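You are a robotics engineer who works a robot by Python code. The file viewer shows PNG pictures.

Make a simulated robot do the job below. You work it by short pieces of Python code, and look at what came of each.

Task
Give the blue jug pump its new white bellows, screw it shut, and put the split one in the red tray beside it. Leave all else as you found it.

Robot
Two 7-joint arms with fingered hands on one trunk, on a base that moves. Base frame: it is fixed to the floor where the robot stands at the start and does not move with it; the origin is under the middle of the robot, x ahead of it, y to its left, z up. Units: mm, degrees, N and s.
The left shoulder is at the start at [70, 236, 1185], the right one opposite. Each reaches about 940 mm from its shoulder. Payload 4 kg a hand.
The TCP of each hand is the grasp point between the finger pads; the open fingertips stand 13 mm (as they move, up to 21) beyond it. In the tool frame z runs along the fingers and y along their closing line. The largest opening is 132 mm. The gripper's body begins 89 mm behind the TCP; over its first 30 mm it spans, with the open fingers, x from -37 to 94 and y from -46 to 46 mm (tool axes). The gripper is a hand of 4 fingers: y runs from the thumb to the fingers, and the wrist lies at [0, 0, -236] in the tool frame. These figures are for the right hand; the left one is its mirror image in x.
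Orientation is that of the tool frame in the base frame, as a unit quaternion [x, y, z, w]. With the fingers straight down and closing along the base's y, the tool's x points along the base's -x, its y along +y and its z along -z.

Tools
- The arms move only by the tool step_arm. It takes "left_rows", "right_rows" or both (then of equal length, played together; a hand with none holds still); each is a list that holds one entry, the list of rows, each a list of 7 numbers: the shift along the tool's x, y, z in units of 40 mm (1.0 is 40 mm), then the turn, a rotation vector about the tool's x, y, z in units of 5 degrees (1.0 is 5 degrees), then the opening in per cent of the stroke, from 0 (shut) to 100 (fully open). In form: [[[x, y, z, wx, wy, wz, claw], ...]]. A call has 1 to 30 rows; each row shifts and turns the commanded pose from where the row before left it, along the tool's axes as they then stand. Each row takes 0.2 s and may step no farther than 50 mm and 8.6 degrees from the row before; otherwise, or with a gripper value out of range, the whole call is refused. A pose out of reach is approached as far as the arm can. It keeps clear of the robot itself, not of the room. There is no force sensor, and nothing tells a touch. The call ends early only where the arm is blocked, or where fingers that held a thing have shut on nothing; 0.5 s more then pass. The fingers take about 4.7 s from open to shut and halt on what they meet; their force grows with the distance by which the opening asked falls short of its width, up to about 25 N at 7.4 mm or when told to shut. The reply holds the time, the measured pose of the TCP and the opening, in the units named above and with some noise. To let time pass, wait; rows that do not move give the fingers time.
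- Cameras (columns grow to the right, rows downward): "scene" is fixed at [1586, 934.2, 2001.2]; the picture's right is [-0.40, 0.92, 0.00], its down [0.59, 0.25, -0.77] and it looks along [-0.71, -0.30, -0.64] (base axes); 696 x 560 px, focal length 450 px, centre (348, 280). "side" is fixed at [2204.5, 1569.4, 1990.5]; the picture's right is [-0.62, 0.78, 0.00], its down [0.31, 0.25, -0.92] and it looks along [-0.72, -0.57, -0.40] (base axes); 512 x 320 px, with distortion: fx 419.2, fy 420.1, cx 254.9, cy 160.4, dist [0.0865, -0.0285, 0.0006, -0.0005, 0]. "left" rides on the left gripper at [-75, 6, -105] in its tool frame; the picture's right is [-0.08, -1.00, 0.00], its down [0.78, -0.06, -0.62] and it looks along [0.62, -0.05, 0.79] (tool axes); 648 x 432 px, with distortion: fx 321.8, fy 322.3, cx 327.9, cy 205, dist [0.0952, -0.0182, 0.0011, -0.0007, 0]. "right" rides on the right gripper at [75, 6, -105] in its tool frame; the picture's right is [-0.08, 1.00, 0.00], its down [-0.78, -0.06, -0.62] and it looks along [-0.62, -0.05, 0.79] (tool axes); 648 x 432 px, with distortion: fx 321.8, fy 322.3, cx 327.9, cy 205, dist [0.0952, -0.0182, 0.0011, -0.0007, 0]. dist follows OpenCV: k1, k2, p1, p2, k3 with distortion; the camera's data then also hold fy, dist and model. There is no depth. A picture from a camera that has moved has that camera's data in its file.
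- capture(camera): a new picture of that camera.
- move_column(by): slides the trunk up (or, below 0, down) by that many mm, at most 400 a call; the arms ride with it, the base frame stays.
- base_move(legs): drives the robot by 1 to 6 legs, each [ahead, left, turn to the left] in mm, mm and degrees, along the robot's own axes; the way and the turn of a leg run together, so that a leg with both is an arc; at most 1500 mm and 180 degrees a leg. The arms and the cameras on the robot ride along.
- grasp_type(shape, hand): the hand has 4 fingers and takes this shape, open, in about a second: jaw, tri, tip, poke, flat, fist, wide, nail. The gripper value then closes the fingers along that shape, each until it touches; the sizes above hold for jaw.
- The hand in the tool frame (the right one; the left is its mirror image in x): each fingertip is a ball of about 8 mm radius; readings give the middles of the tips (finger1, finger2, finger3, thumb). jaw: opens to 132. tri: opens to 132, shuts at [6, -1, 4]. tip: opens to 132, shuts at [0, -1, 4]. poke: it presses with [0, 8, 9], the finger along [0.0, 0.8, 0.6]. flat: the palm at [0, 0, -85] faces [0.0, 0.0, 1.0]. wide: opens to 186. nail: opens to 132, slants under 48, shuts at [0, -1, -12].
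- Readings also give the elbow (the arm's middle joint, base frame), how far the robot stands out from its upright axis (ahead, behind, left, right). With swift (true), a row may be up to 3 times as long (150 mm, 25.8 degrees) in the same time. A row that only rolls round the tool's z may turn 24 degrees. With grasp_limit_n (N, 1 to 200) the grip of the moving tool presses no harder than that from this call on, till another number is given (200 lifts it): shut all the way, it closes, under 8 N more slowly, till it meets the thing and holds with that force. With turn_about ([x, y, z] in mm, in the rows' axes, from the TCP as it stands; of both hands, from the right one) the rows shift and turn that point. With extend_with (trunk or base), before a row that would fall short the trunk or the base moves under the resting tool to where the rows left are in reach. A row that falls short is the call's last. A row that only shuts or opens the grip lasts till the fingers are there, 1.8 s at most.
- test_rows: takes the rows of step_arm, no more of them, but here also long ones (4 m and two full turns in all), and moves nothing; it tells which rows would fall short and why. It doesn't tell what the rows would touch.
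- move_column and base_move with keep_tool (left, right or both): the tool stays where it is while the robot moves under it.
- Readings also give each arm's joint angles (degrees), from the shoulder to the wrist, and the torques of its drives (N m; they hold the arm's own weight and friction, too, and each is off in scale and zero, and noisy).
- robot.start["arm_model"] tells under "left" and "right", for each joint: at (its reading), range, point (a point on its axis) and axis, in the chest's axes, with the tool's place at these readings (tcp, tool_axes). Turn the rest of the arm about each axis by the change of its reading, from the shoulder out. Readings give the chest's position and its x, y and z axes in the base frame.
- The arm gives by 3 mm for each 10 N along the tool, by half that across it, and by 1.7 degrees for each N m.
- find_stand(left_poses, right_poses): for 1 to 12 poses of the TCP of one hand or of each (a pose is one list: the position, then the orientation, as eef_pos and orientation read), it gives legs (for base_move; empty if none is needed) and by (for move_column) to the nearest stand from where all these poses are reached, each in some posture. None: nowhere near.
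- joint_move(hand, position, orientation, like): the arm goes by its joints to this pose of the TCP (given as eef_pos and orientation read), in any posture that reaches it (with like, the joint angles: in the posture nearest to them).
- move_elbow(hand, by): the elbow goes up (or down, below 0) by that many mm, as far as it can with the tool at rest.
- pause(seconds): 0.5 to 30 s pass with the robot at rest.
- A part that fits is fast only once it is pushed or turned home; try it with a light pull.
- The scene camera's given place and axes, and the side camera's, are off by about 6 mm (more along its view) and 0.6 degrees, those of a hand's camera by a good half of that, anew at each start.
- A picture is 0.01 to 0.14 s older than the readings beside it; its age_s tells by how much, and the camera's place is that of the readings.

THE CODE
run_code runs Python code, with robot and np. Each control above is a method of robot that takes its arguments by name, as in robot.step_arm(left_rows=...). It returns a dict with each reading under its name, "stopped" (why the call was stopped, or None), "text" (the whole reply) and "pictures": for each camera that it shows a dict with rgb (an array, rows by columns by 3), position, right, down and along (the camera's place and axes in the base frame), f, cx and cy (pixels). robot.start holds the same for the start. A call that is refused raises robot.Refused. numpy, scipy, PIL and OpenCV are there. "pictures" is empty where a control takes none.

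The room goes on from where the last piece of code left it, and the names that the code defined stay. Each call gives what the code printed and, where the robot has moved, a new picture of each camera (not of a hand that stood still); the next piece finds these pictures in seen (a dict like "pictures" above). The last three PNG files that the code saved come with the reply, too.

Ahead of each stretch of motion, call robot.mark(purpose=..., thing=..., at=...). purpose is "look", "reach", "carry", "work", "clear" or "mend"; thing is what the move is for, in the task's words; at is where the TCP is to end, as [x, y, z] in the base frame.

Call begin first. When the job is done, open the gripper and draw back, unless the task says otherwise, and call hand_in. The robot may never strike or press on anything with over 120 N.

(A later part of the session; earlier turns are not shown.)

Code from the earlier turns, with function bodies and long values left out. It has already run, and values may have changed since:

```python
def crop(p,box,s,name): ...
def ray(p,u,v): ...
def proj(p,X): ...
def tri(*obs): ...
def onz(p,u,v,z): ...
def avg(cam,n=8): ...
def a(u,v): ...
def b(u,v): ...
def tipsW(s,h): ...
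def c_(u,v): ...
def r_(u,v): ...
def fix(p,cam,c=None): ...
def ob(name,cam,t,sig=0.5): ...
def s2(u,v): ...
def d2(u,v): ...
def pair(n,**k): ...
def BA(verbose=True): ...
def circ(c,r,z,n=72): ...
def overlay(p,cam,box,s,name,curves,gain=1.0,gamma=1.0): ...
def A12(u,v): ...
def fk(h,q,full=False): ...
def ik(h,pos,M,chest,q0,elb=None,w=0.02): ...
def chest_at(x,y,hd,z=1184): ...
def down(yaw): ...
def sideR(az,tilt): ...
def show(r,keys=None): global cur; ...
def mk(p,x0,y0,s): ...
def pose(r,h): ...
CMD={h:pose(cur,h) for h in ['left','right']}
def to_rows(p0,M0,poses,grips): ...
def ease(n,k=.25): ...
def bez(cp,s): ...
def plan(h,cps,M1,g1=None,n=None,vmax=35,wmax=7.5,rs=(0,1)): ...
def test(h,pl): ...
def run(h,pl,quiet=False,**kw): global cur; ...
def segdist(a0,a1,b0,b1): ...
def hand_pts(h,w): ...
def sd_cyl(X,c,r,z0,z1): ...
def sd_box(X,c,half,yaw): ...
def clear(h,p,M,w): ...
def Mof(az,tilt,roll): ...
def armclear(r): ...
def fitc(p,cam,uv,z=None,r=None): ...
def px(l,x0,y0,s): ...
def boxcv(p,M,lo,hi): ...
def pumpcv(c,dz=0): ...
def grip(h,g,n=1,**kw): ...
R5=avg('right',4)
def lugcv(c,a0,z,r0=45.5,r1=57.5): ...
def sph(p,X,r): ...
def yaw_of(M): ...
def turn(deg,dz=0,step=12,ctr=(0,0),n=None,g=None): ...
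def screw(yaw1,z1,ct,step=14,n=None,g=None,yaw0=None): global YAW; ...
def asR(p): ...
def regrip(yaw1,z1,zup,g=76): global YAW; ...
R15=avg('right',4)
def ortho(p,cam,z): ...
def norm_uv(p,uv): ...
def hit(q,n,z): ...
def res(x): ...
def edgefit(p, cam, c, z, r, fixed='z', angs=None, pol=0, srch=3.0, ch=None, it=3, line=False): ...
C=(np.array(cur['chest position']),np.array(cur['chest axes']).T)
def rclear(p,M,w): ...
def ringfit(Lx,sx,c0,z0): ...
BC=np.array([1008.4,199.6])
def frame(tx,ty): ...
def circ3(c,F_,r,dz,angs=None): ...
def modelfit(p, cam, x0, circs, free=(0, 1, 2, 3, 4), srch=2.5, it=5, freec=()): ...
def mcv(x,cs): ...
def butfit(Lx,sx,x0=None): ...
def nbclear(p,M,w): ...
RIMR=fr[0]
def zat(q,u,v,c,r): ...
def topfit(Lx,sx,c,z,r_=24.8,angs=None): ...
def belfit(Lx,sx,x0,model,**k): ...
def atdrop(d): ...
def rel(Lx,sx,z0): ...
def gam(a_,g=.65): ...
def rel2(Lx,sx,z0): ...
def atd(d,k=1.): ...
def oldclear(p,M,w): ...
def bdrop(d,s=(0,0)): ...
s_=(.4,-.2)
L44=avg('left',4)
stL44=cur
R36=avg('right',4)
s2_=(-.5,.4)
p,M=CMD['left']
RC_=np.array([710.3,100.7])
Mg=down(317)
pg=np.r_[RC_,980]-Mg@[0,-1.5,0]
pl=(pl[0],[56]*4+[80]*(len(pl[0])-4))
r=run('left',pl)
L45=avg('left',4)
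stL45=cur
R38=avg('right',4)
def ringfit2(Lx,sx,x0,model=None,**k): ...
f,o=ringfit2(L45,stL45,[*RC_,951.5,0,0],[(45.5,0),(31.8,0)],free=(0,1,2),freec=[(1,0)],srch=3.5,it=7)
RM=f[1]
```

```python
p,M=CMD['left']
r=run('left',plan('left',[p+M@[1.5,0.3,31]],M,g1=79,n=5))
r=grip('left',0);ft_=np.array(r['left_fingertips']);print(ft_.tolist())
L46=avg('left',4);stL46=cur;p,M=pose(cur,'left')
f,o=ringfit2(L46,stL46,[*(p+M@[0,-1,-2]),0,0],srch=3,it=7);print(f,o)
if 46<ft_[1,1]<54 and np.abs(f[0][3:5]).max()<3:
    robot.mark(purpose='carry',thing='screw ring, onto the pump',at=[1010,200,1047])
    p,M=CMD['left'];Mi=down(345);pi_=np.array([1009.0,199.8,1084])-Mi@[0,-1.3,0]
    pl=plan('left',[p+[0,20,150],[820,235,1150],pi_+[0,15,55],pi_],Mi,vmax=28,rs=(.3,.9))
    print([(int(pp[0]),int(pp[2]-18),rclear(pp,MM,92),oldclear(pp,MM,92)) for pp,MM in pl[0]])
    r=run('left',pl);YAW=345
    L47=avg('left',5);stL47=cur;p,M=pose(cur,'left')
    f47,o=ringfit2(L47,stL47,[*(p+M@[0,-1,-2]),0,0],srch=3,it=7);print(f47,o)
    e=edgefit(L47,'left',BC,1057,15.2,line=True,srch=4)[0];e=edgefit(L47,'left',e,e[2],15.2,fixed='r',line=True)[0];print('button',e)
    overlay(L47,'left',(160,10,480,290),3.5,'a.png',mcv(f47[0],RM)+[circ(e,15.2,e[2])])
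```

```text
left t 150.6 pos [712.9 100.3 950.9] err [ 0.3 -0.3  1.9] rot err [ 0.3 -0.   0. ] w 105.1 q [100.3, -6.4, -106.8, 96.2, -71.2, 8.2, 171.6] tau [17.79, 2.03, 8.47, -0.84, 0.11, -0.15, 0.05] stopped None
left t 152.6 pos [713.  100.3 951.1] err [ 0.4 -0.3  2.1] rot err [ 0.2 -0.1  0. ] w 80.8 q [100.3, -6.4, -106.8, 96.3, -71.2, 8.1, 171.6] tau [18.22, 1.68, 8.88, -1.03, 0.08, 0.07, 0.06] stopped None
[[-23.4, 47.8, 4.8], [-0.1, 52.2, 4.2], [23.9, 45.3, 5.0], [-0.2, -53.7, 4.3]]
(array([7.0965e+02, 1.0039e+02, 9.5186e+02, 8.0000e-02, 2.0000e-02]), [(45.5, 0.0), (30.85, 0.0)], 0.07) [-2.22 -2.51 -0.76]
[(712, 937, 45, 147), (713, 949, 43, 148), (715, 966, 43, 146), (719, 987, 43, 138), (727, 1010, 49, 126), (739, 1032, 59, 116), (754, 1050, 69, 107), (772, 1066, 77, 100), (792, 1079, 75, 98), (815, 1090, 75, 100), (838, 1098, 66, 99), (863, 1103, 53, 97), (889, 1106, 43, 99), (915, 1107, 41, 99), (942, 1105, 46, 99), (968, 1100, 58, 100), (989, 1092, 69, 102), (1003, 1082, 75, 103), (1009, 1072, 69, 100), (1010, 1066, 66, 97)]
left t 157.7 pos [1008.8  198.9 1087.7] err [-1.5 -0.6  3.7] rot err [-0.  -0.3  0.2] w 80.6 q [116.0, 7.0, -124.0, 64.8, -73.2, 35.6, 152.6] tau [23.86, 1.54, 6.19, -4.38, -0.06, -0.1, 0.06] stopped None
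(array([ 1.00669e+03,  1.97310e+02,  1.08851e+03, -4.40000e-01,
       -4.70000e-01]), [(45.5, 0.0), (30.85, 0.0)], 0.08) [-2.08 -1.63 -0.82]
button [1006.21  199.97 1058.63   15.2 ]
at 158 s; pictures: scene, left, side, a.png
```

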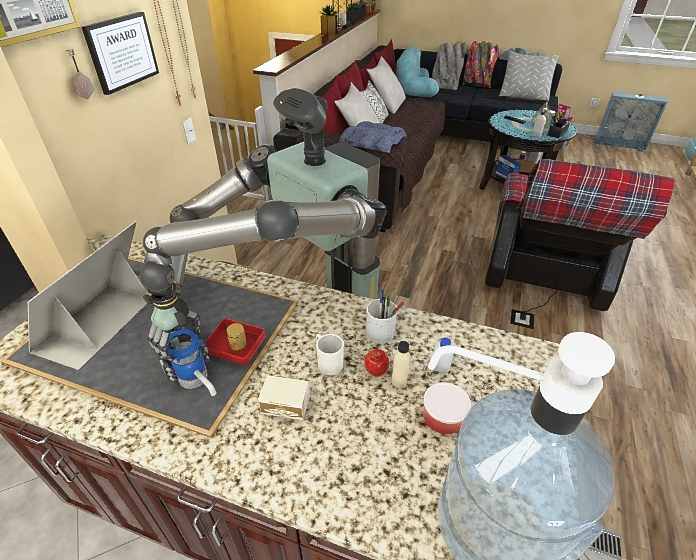

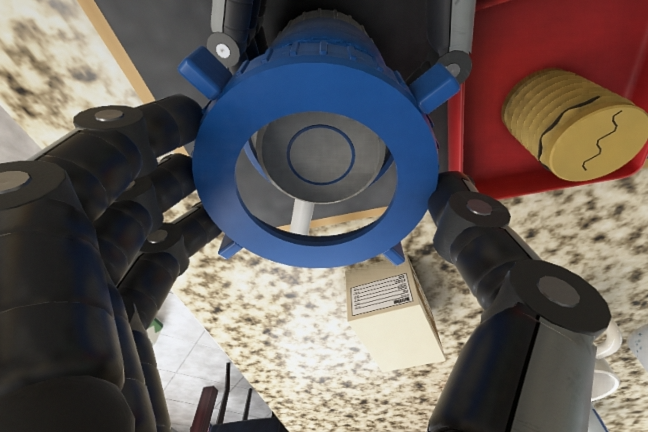

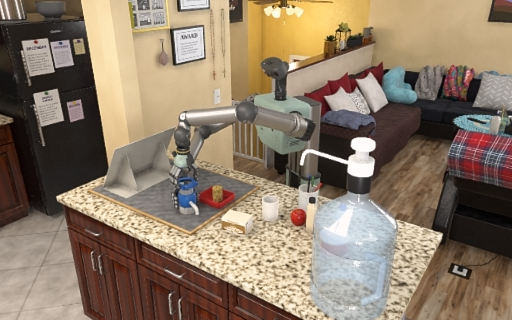

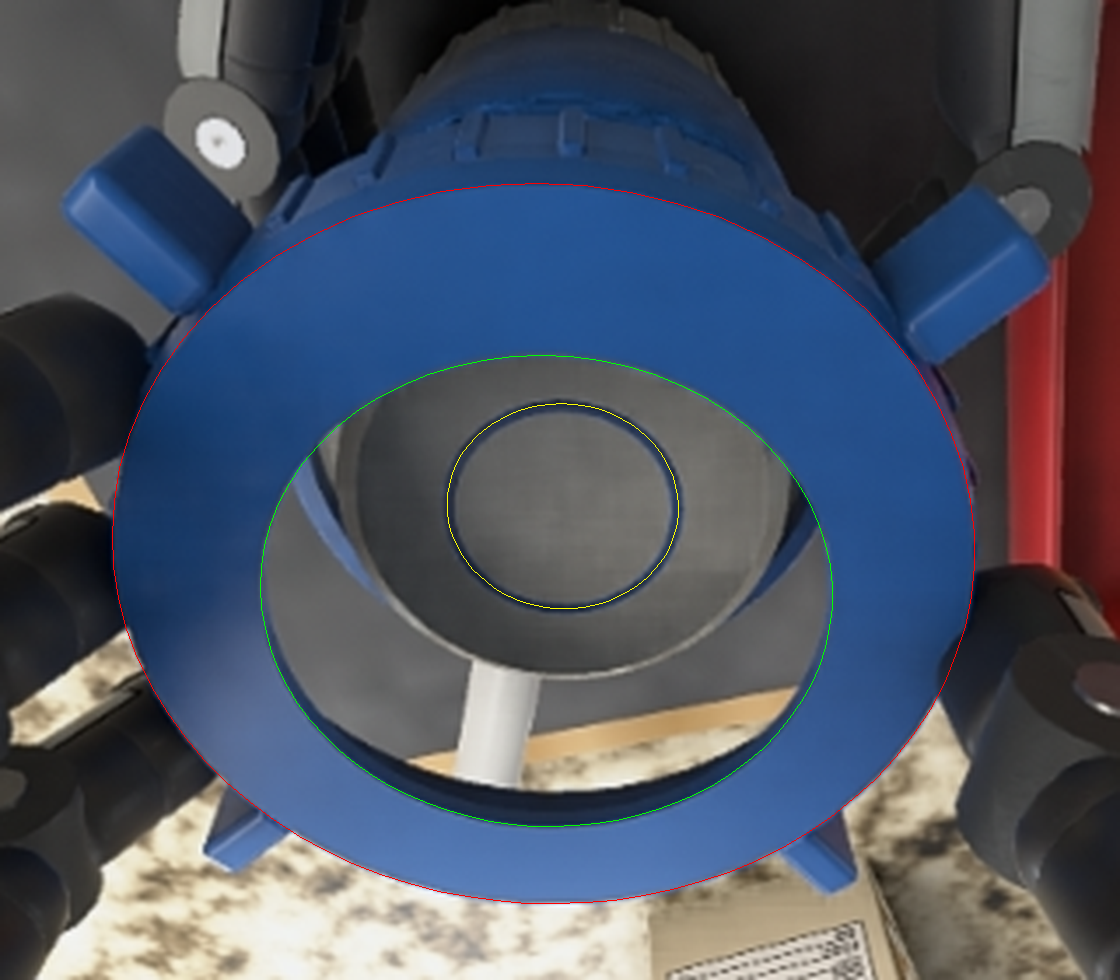

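```python
p,M=CMD['left']
r=run('left',plan('left',[p+[-.7,2.1,-8],p+[-.7,2.1,-26]],M,n=4))
L48=avg('left',5);stL48=cur;p,M=pose(cur,'left');R39=avg('right',5)
f48,o=ringfit2(L48,stL48,[*(p+M@[-2,-1.5,-1]),0,0],srch=3,it=7);print(f48,o)
e=edgefit(L48,'left',BC,1057,15.2,line=True,srch=4)[0];e=edgefit(L48,'left',e,e[2],15.2,fixed='r',line=True)[0];print('button',e)
fr=modelfit(asR(R38),'right',[*RIMR[:3],0,0],[[38.0,0,235+np.r_[-110:-50:4,50:111:4,-40:41:4],'e']],free=(0,1,2),srch=1.5);print('rim R',fr);RIMR2=fr[0]
fk_=modelfit(asR(R39),'right',[*RIMR[:2],1041,0,0],[[45.5,0,235+np.r_[-60:-25:3,-5:60:3],'e']],free=(0,1,2),srch=5,it=8);print('skirt',fk_)
overlay(asR(R39),'right',(50,0,600,220),2.4,'b.png',mcv(fk_[0],fk_[1]),gamma=.7)
overlay(L48,'left',(160,10,480,290),3.2,'a.png',mcv(f48[0],RM)+[circ(e,15.2,e[2])],gamma=.8)
```

```text
left t 159.0 pos [1008.2  201.6 1058.4] err [-1.4  0.   0.4] rot err [-0.  -0.3  0.2] w 80.6 q [114.3, 8.0, -124.9, 67.2, -70.1, 33.5, 155.0] tau [23.7, 1.24, 6.74, -4.09, 0.11, -0.1, 0.1] stopped None
(array([ 1.00626e+03,  2.00280e+02,  1.06175e+03, -3.40000e-01,
       -4.70000e-01]), [(45.5, 0.0), (30.85, 0.0)], 0.08) [-1.77 -1.52 -3.36]
button [1006.97  200.4  1058.79   15.2 ]
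rim R (array([1009.01,  198.56, 1035.08,    0.  ,    0.  ]), [(38.0, 0.0)], 0.08)
Traceback (most recent call last):
  File "code68", line 8, in <module>
    fk_=modelfit(asR(R39),'right',[*RIMR[:2],1041,0,0],[[45.5,0,235+np.r_[-60:-25:3,-5:60:3],'e']],free=(0,1,2),srch=5,it=8);print('skirt',fk_)
  File "code41", line 18, in modelfit
    obs.append(norm_uv(p,uv)@np.array([q['right'],q['down'],q['along']]))
               ~~~~~~~^^^^^^
  File "code35", line 28, in norm_uv
    K=np.array([[p['f'],0,p['cx']],[0,p['fy'],p['cy']],[0,0,1]]);n=cv2.undistortPoints(np.array(uv,float)[:,None],K,np.array(p['dist']))[:,0];return np.c_[n,np.ones(len(n))]
                                                                   ~~~~~~~~~~~~~~~~~~~^^^^^^^^^^^^^^^^^^^^^^^^^^^^^^^^^^^^^^^^^^^^^^^^^^
cv2.error: OpenCV(4.12.0) /io/opencv/modules/core/src/matrix_expressions.cpp:24: error: (-5:Bad argument) Matrix operand is an empty matrix. in function 'checkOperandsExist'
at 159 s; pictures: scene, left, side
```

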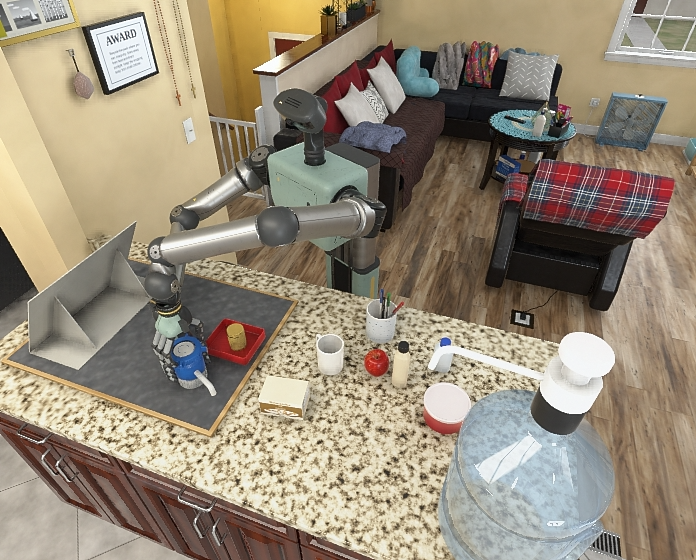

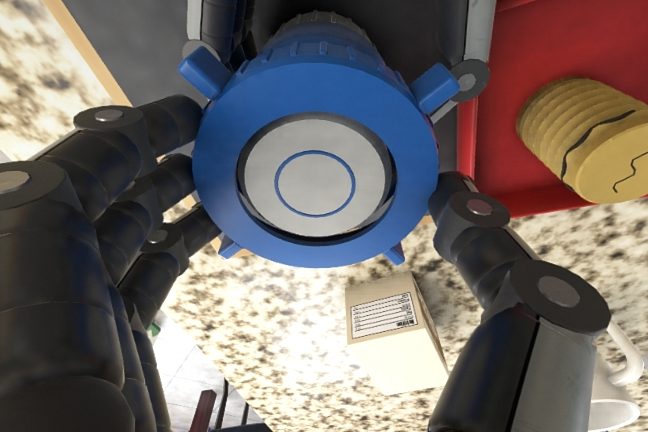

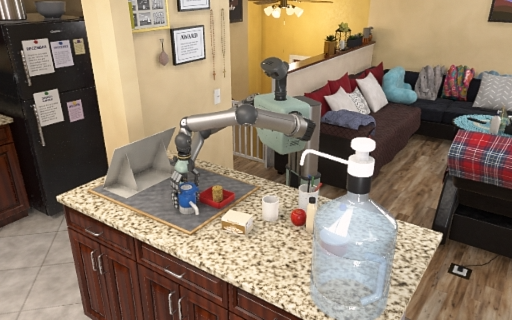

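```python
overlay(asR(R39),'right',(50,0,600,220),2.4,'b.png',[circ(RIMR2,45.5,z) for z in(1038,1040)],gamma=.7)
```

```text
at 159 s; pictures: b.png
```

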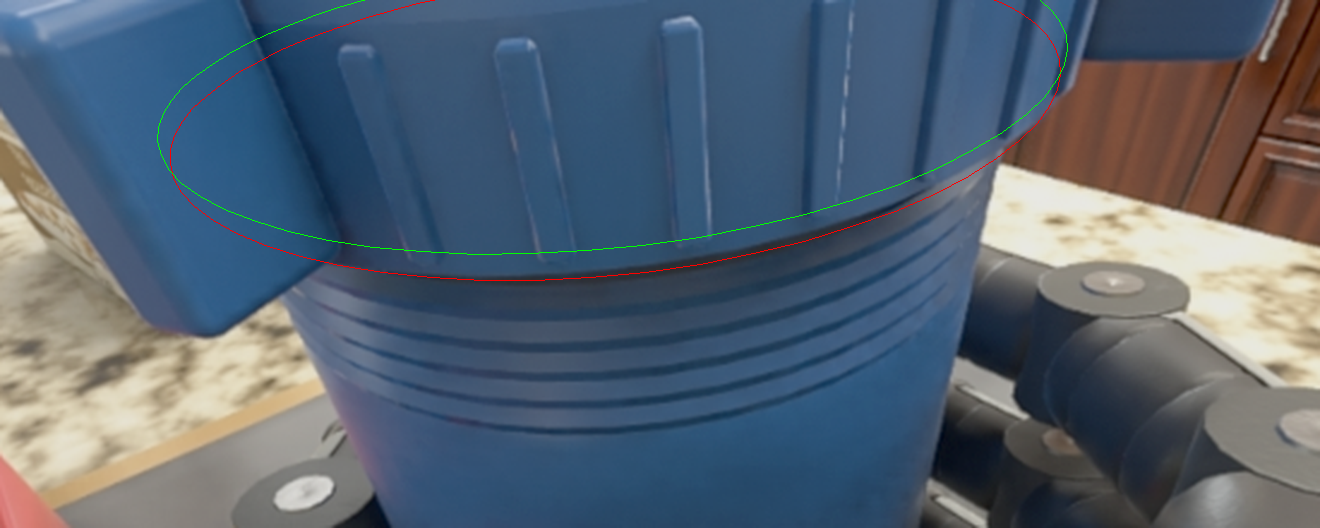

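```python
p,M=CMD['left'];p1=p+[.6,0,0]
r=run('left',([(p1-[0,0,d],M) for d in (1.5,4,7,10,12,13.5)],[0]*6));print(r['right_joint torques'],r['right_eef_pos'])
L49=avg('left',4);stL49=cur;R40=avg('right',5)
def ringR(Rx,dz,name):
    overlay(asR(Rx),'right',(50,0,600,240),2.4,name,[circ(RIMR2,45.5,1039.7+dz),circ(RIMR2,45.5,1020+dz)],gamma=.7)
ringR(R40,7,'b.png')
overlay(asR(R5),'right',(50,0,600,240),2.4,'a.png',[circ(RIMR,45.5,1039.7),circ(RIMR,45.5,1020)],gamma=.7)
```

```text
left t 160.4 pos [1009.6  202.2 1046.4] err [-0.6  0.6  1.9] rot err [-0.2 -0.1  0.2] w 80.6 q [112.9, 8.2, -124.8, 67.2, -69.4, 32.3, 155.2] tau [22.4, 0.64, 5.72, -4.38, -0.27, -0.25, 0.02] stopped None
[20.77, 0.94, 8.35, 2.26, 1.61, 0.14, 0.29] [1011.2, 198.7, 981.2]
at 160 s; pictures: scene, left, side, b.png, a.png
```

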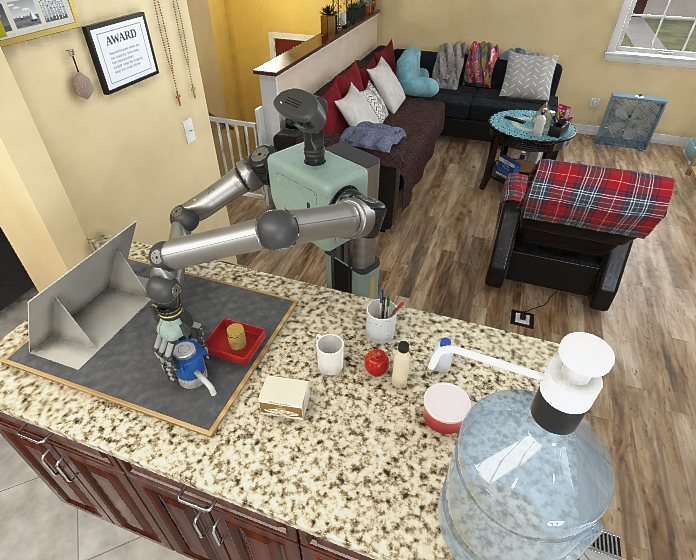

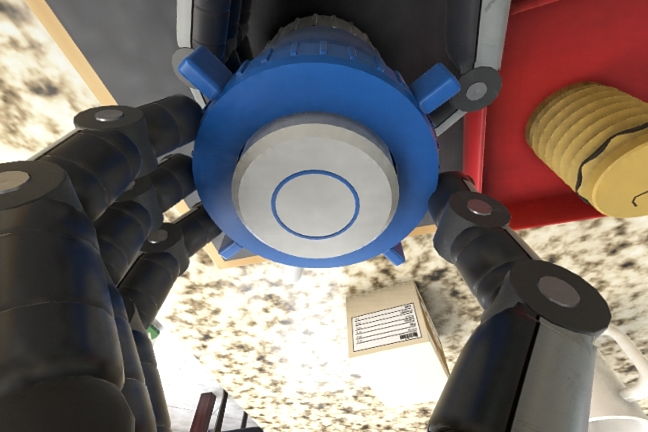

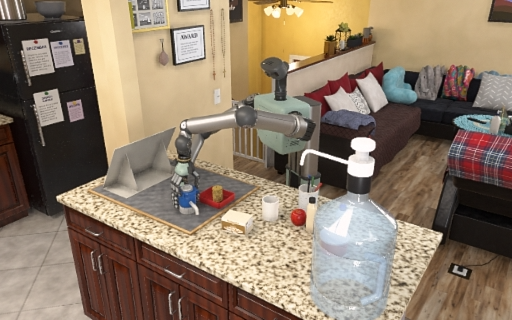

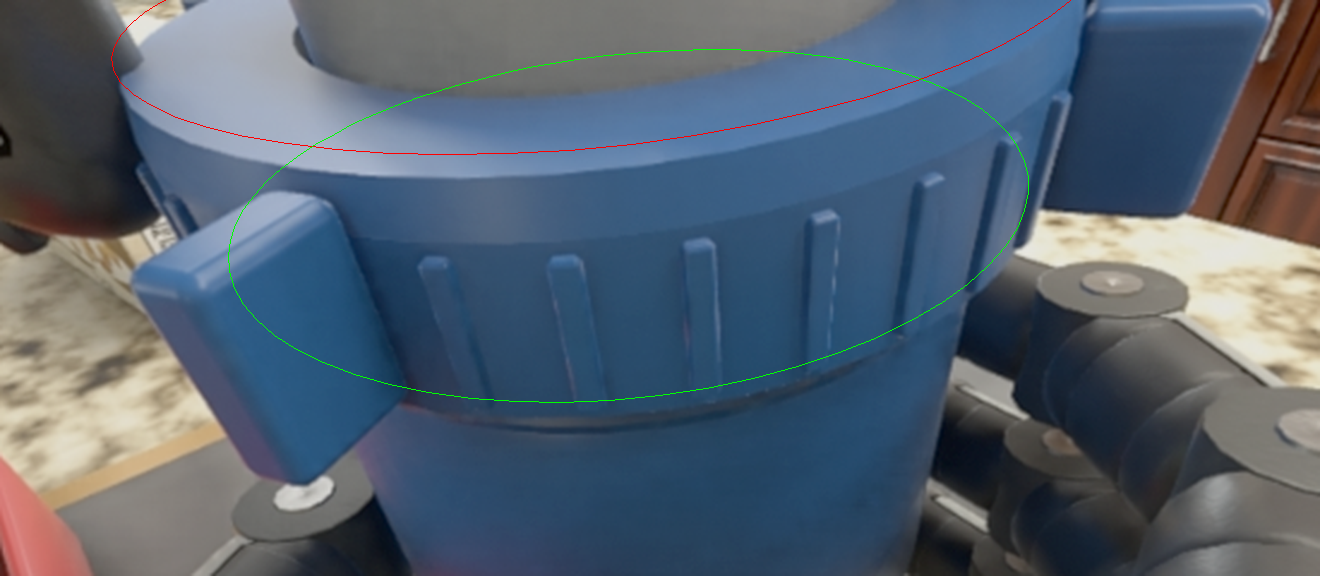

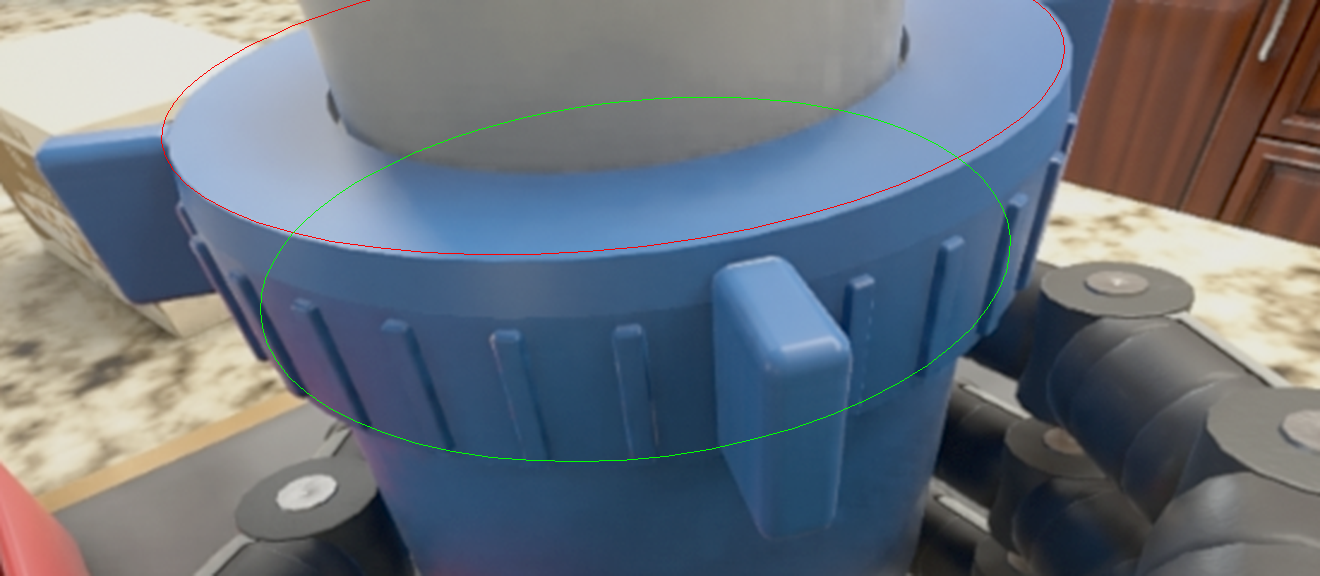

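```python
AX=np.array([1008.6,200.5]);CT=np.array([-1.6,-1.4,0])
robot.mark(purpose='work',thing='screw ring of the pump (screw shut)',at=[1009,200,1041])
z=CMD['left'][0][2]
r=run('left',screw(165,z-1.75-1.0,CT,step=12));YAW=165;print(r['right_joint torques'],r['right_eef_pos'],r['left_fingertips'])
L50=avg('left',4);stL50=cur;R41=avg('right',5)
ringR(R41,4,'b.png')
```

```text
left t 164.3 pos [1006.1  199.6 1044.7] err [-0.7  0.3  3. ] rot err [-0.2  0.   0. ] w 80.6 q [114.3, 7.2, -128.4, 68.6, -65.1, 34.7, -21.9] tau [21.49, 1.8, 4.23, -4.01, -0.32, -0.27, 0.06] stopped None
[20.79, 1.69, 8.75, 1.7, 1.9, 0.21, 0.21] [1011.2, 198.8, 981.1] [[-23.4, 47.8, 4.8], [-0.1, 52.2, 4.2], [23.9, 45.3, 5.0], [-0.2, -53.7, 4.3]]
at 164 s; pictures: scene, left, side, b.png
```

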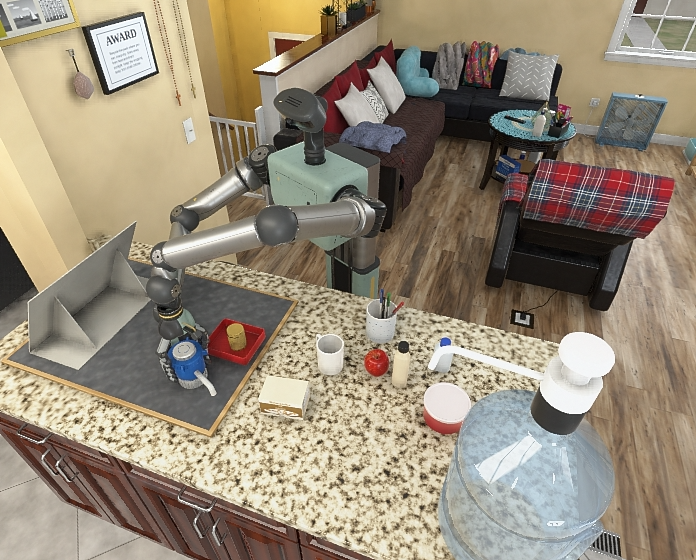

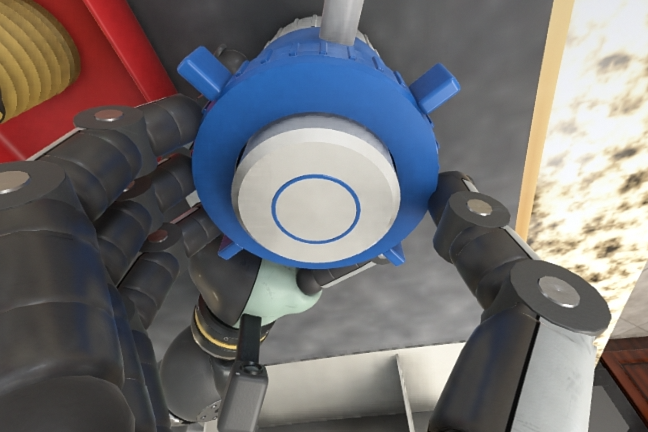

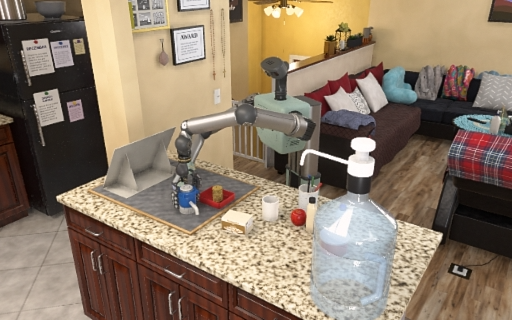

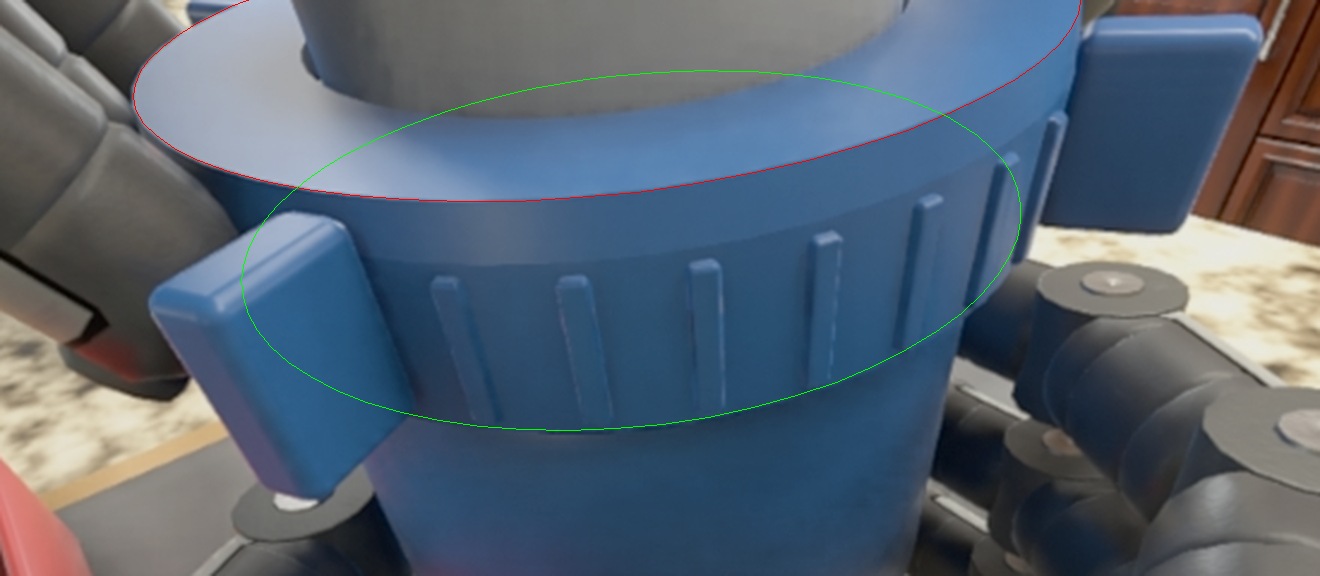

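```python
z=CMD['left'][0][2]
for y1 in [8,10,12,15]:
    pl=screw(y1,z-1.0,CT,step=12)
    tx=robot.test_rows(left_rows=[to_rows(*CMD['left'],*pl)])['text'];print(y1,tx[:150])
    if tx.startswith('every row'): break
r=run('left',pl);YAW=y1;print(r['right_joint torques'],r['right_eef_pos'],r['left_fingertips'])
L51=avg('left',4);stL51=cur;R42=avg('right',5)
ringR(R42,2.5,'b.png')
CT_old=CT.copy();CT=np.array([0,-2.,0])
for y2 in [y1+360,y1+357,y1+355]:
    pl=regrip(y2,1040,1065);print(y2,len(pl[0]),robot.test_rows(left_rows=[to_rows(*CMD['left'],*pl)])['text'][:200])
```

```text
8 every row is in reach
left fingertips at the last pose, as now bent (base frame): [[1059.0, 186.0, 1036.0], [1060.0, 210.0, 1036.0], [1050.0, 232.0, 1
left t 167.8 pos [1008.7  202.2 1041.6] err [-1.1 -0.1  0.8] rot err [0. 0. 0.] w 80.3 q [119.2, 4.5, -139.1, 72.1, -52.7, 40.9, -171.2] tau [21.22, 1.49, 4.14, -3.86, -0.12, 0.06, -0.03] stopped None
[20.94, 2.77, 9.18, 1.91, 1.87, 0.02, 0.21] [1011.2, 199.0, 981.1] [[-23.4, 47.8, 4.8], [0.3, 51.2, 5.4], [22.6, 45.5, 6.5], [0.1, -55.9, 3.8]]
368 28 every row is in reach
left fingertips at the last pose, as now bent (base frame): [[1060.0, 185.0, 1036.0], [1060.0, 208.0, 1036.0], [1051.0, 230.0, 1035.0], [955.0, 193.0, 1038.0]]
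365 28 every row is in reach
left fingertips at the last pose, as now bent (base frame): [[1059.0, 182.0, 1036.0], [1061.0, 205.0, 1036.0], [1053.0, 228.0, 1035.0], [955.0, 196.0, 1038.0]]
363 28 every row is in reach
left fingertips at the last pose, as now bent (base frame): [[1058.0, 180.0, 1036.0], [1061.0, 204.0, 1036.0], [1053.0, 226.0, 1035.0], [955.0, 198.0, 1038.0]]
at 168 s; pictures: scene, left, side, b.png
```

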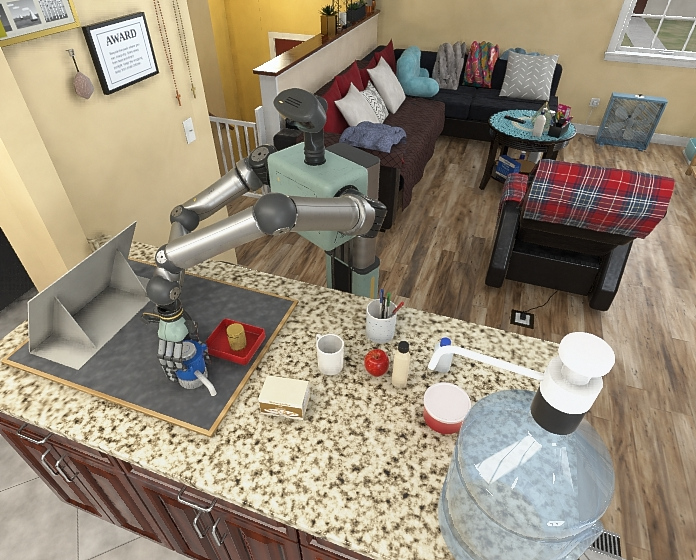

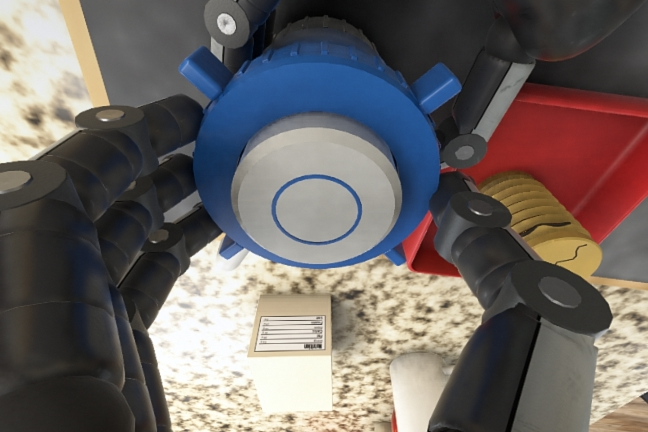

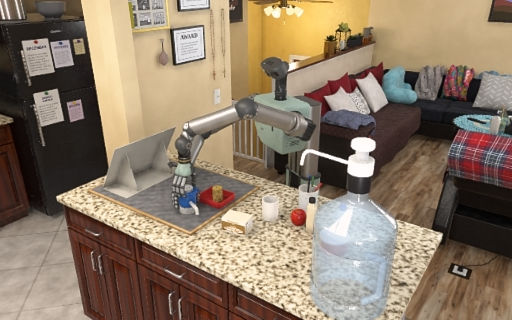

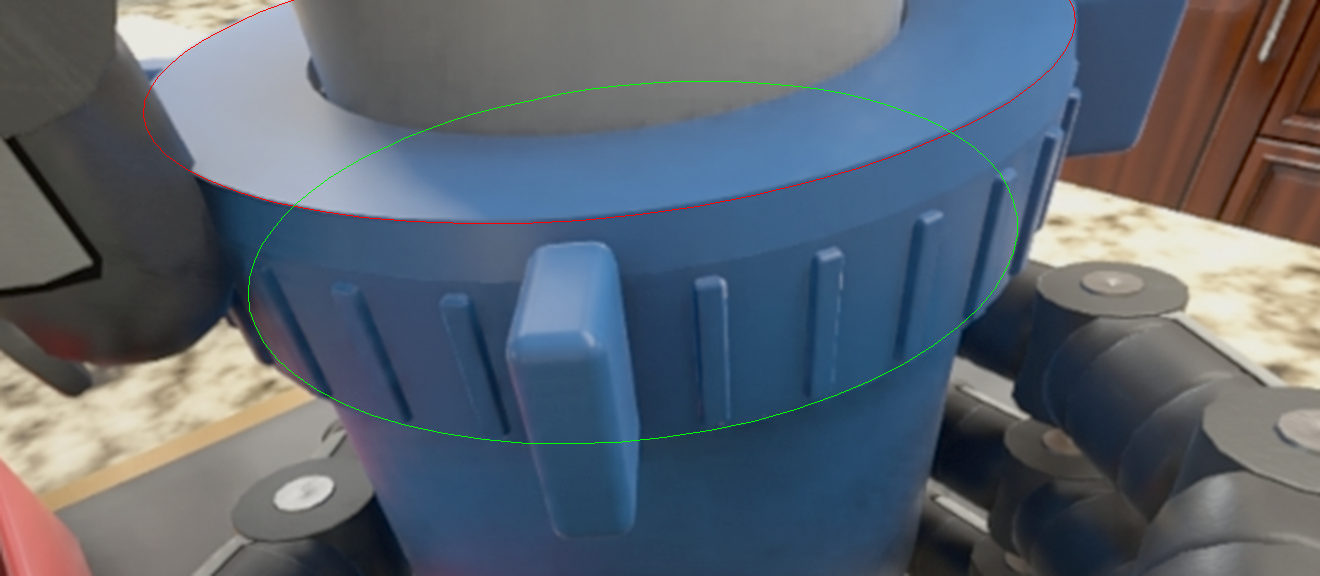

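```python
robot.mark(purpose='reach',thing='screw ring of the pump (new grip)',at=[1011,201,1040])
pl=regrip(366,1040,1065)
pl[0][0]=(pl[0][0][0]+[0,0,2],pl[0][0][1])
r=run('left',pl);YAW=366
r=grip('left',0);ft=np.array(r['left_fingertips']);print(ft.tolist())
L52=avg('left',4);stL52=cur;R43=avg('right',4);p,M=pose(cur,'left')
ringR(R43,2.5,'a.png')
if 46<ft[1,1]<53 and abs(ft[0,1]-ft[2,1])<4.5 and -58<ft[3,1]<-52:
    CT=np.array([np.clip((ft[2,1]-ft[0,1])*.6,-2,2),-2.,0]);print(CT)
    robot.mark(purpose='work',thing='screw ring of the pump (screw shut)',at=[1009,202,1037])
    r=run('left',screw(100,1037.3,CT,step=13));YAW=100;print(r['right_joint torques'],r['right_eef_pos'],r['left_fingertips'])
    L53=avg('left',4);stL53=cur;R44=avg('right',5)
    ringR(R44,0,'b.png')
```

```text
left t 173.9 pos [1010.2  201.2 1040.3] err [-0.4  0.5  0.3] rot err [0.2 0.1 0.2] w 99.9 q [107.7, 9.2, -116.4, 62.9, -77.1, 26.1, 170.8] tau [23.43, 0.78, 6.98, -3.64, 0.15, -0.1, 0.01] stopped None
left t 175.8 pos [1010.4  201.1 1040.4] err [-0.2  0.4  0.4] rot err [0.2 0.2 0. ] w 78.6 q [107.8, 9.2, -116.3, 63.0, -77.0, 26.1, 170.7] tau [23.74, 0.28, 7.11, -3.67, 0.15, 0.04, 0.1] stopped None
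[[-22.7, 44.6, 4.9], [0.0, 50.2, 5.1], [22.5, 45.8, 5.3], [-1.3, -54.7, 3.0]]
[ 0.72 -2.    0.  ]
left t 181.1 pos [1007.5  201.3 1039.1] err [-1.5 -1.3  1.8] rot err [-0.2  0.2 -0. ] w 78.5 q [113.8, 7.8, -128.3, 68.8, -65.0, 34.1, -87.2] tau [23.7, 1.48, 5.13, -5.74, 0.03, -0.73, -0.01] stopped None
[20.25, 1.65, 7.73, 2.36, 1.19, 0.49, 0.18] [1011.8, 198.6, 981.2] [[-22.7, 44.6, 4.9], [0.0, 50.2, 5.1], [22.5, 45.8, 5.3], [-1.3, -54.7, 3.0]]
at 181 s; pictures: scene, left, side, a.png, b.png
```

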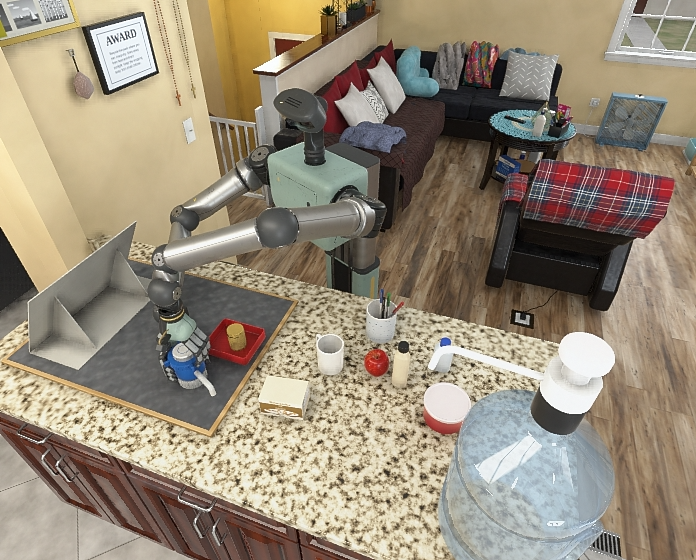

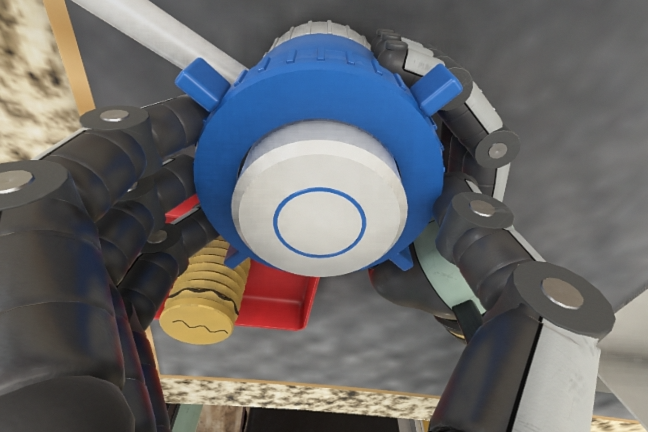

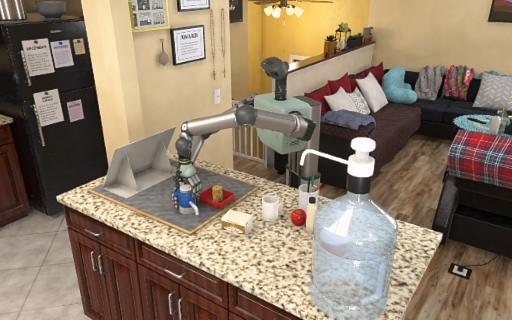

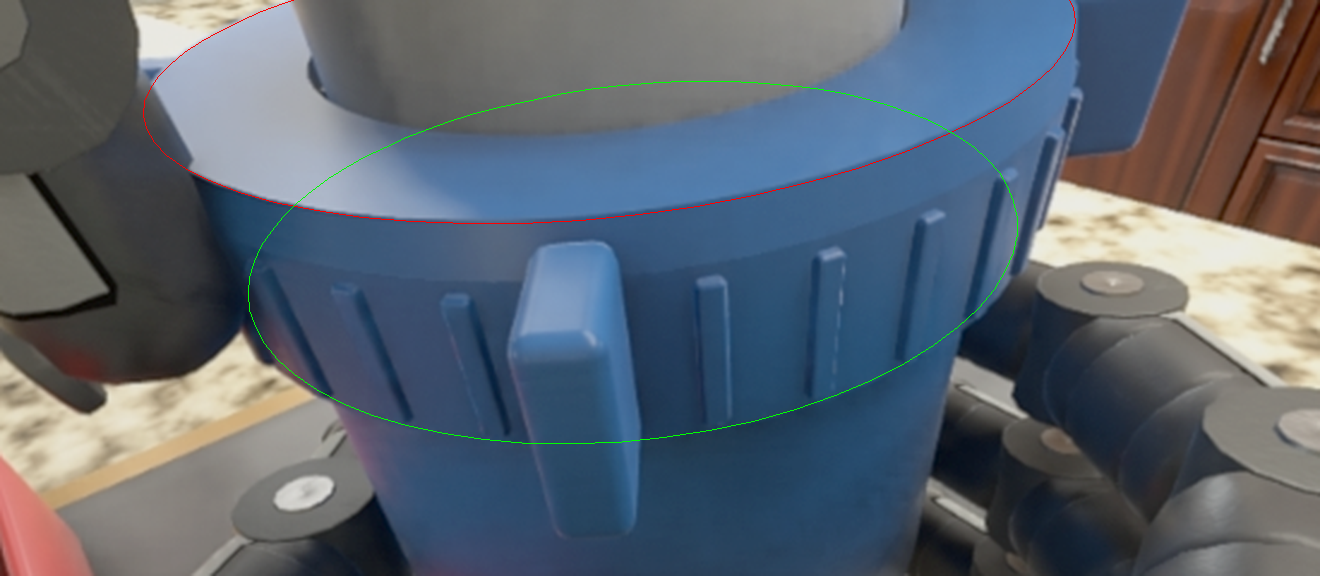

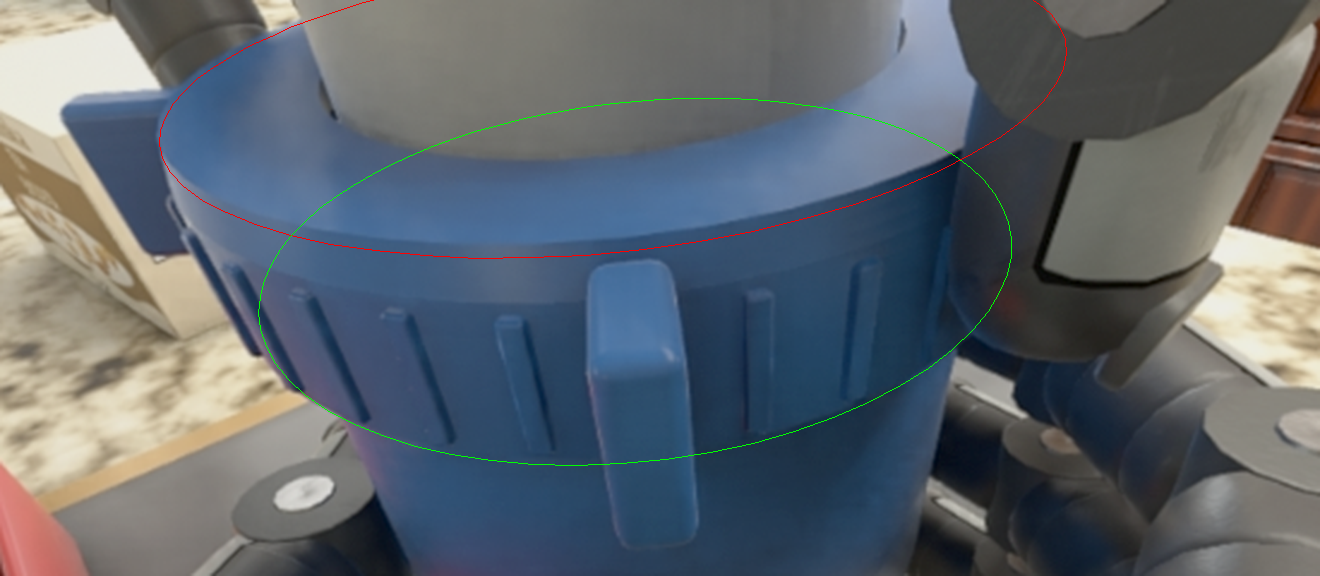

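```python
for k in range(8):
    y1=YAW-(18 if k==0 else 11)
    if y1<9: break
    z=CMD['left'][0][2]
    r=run('left',screw(y1,z-.12,CT,n=2));YAW=y1
    Mr=pose(r,'right')[1];print('   yaw',YAW,'right',r['right_joint torques'],round(yaw_of(Mr),1),r['left_fingertips'])
    if abs(r['left_joint torques'][6]-.05)>.3: break
L54=avg('left',4);stL54=cur;R45=avg('right',5)
overlay(asR(R45),'right',(50,0,600,360),2.4,'b.png',[circ(RIMR2,45.5,1039.7),circ(RIMR2,45.5,1020)],gamma=.7)
```

```text
left t 181.8 pos [1008.4  203.1 1038.7] err [-1.2  0.7  1.5] rot err [-0.2  0.  -0.1] w 78.5 q [114.0, 7.6, -128.9, 68.8, -64.4, 34.6, -105.1] tau [24.41, 1.69, 4.89, -5.96, -0.14, -0.91, 0.04] stopped None
   yaw 82 right [19.75, 1.76, 7.78, 2.67, 1.18, 0.54, 0.18] -35.5 [[-22.7, 44.6, 4.9], [0.0, 50.2, 5.1], [22.5, 45.8, 5.3], [-1.3, -54.7, 3.0]]
left t 182.6 pos [1008.6  203.3 1038.5] err [-1.3  1.1  1.4] rot err [-0.2  0.3  0.1] w 78.0 q [113.0, 8.1, -127.0, 68.1, -66.5, 33.4, -117.4] tau [23.55, 2.02, 5.49, -4.57, -0.45, -0.76, 0.04] stopped None
   yaw 71 right [19.84, 2.42, 7.82, 2.68, 1.25, 0.37, 0.23] -35.4 [[-22.7, 44.6, 4.9], [0.0, 50.2, 5.1], [22.5, 45.8, 5.3], [0.6, -56.0, 2.6]]
left t 183.2 pos [1009.1  202.7 1037.8] err [-1.1  0.8  0.9] rot err [-0.1  0.3  0.3] w 78.0 q [114.0, 7.5, -129.2, 68.6, -64.2, 34.8, -126.8] tau [24.08, 1.43, 5.2, -5.82, -0.02, -0.64, 0.04] stopped None
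   yaw 60 right [20.16, 2.03, 7.66, 2.73, 1.21, 0.54, 0.22] -35.3 [[-22.7, 44.6, 4.9], [0.0, 50.2, 5.1], [22.5, 45.8, 5.3], [0.6, -56.0, 2.6]]
left t 184.0 pos [1010.   202.1 1037.5] err [-0.5  0.6  0.7] rot err [0.1 0.2 0.3] w 78.0 q [115.0, 6.6, -131.7, 69.1, -61.7, 36.5, -136.2] tau [23.98, 0.49, 5.98, -5.19, 0.42, -0.16, -0.01] stopped None
   yaw 49 right [20.03, 1.72, 8.15, 2.9, 1.31, 0.45, 0.18] -35.1 [[-22.7, 44.6, 4.9], [0.0, 50.2, 5.1], [22.5, 45.8, 5.3], [0.5, -54.8, 2.7]]
left t 184.8 pos [1009.8  200.3 1037.6] err [-0.8 -0.9  0.9] rot err [-0.2  0.1  0.3] w 78.0 q [116.1, 6.1, -133.9, 70.2, -58.7, 37.6, -145.2] tau [23.05, 0.42, 6.32, -5.05, 0.58, -0.31, 0.02] stopped None
   yaw 38 right [19.55, 0.12, 7.89, 3.39, 1.36, 0.75, 0.12] -35.3 [[-22.7, 44.6, 4.9], [0.0, 50.2, 5.1], [22.5, 45.8, 5.3], [0.5, -54.8, 2.7]]
left t 185.5 pos [1010.   199.9 1037.7] err [-0.7 -0.9  1.1] rot err [ 0.1  0.1 -0.1] w 78.0 q [117.2, 5.1, -136.5, 70.7, -55.9, 39.3, -154.6] tau [23.84, 0.24, 6.15, -5.64, 0.59, -0.01, 0.0] stopped None
   yaw 27 right [20.34, 0.6, 7.91, 3.51, 1.25, 0.54, 0.24] -35.3 [[-22.7, 44.6, 4.9], [0.0, 50.2, 5.1], [22.5, 45.8, 5.3], [0.5, -54.8, 2.7]]
left t 186.2 pos [1010.5  201.1 1037.4] err [-0.2  0.7  0.9] rot err [0.1 0.2 0. ] w 78.0 q [118.3, 4.2, -139.0, 71.2, -52.9, 40.8, -163.6] tau [23.37, 0.1, 6.14, -5.25, 0.58, 0.24, 0.01] stopped None
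   yaw 16 right [19.96, 0.65, 8.18, 3.42, 1.34, 0.57, 0.21] -35.4 [[-22.7, 44.6, 4.9], [0.0, 50.2, 5.1], [22.5, 45.8, 5.3], [0.5, -54.8, 2.7]]
at 186 s; pictures: scene, left, side, b.png
```

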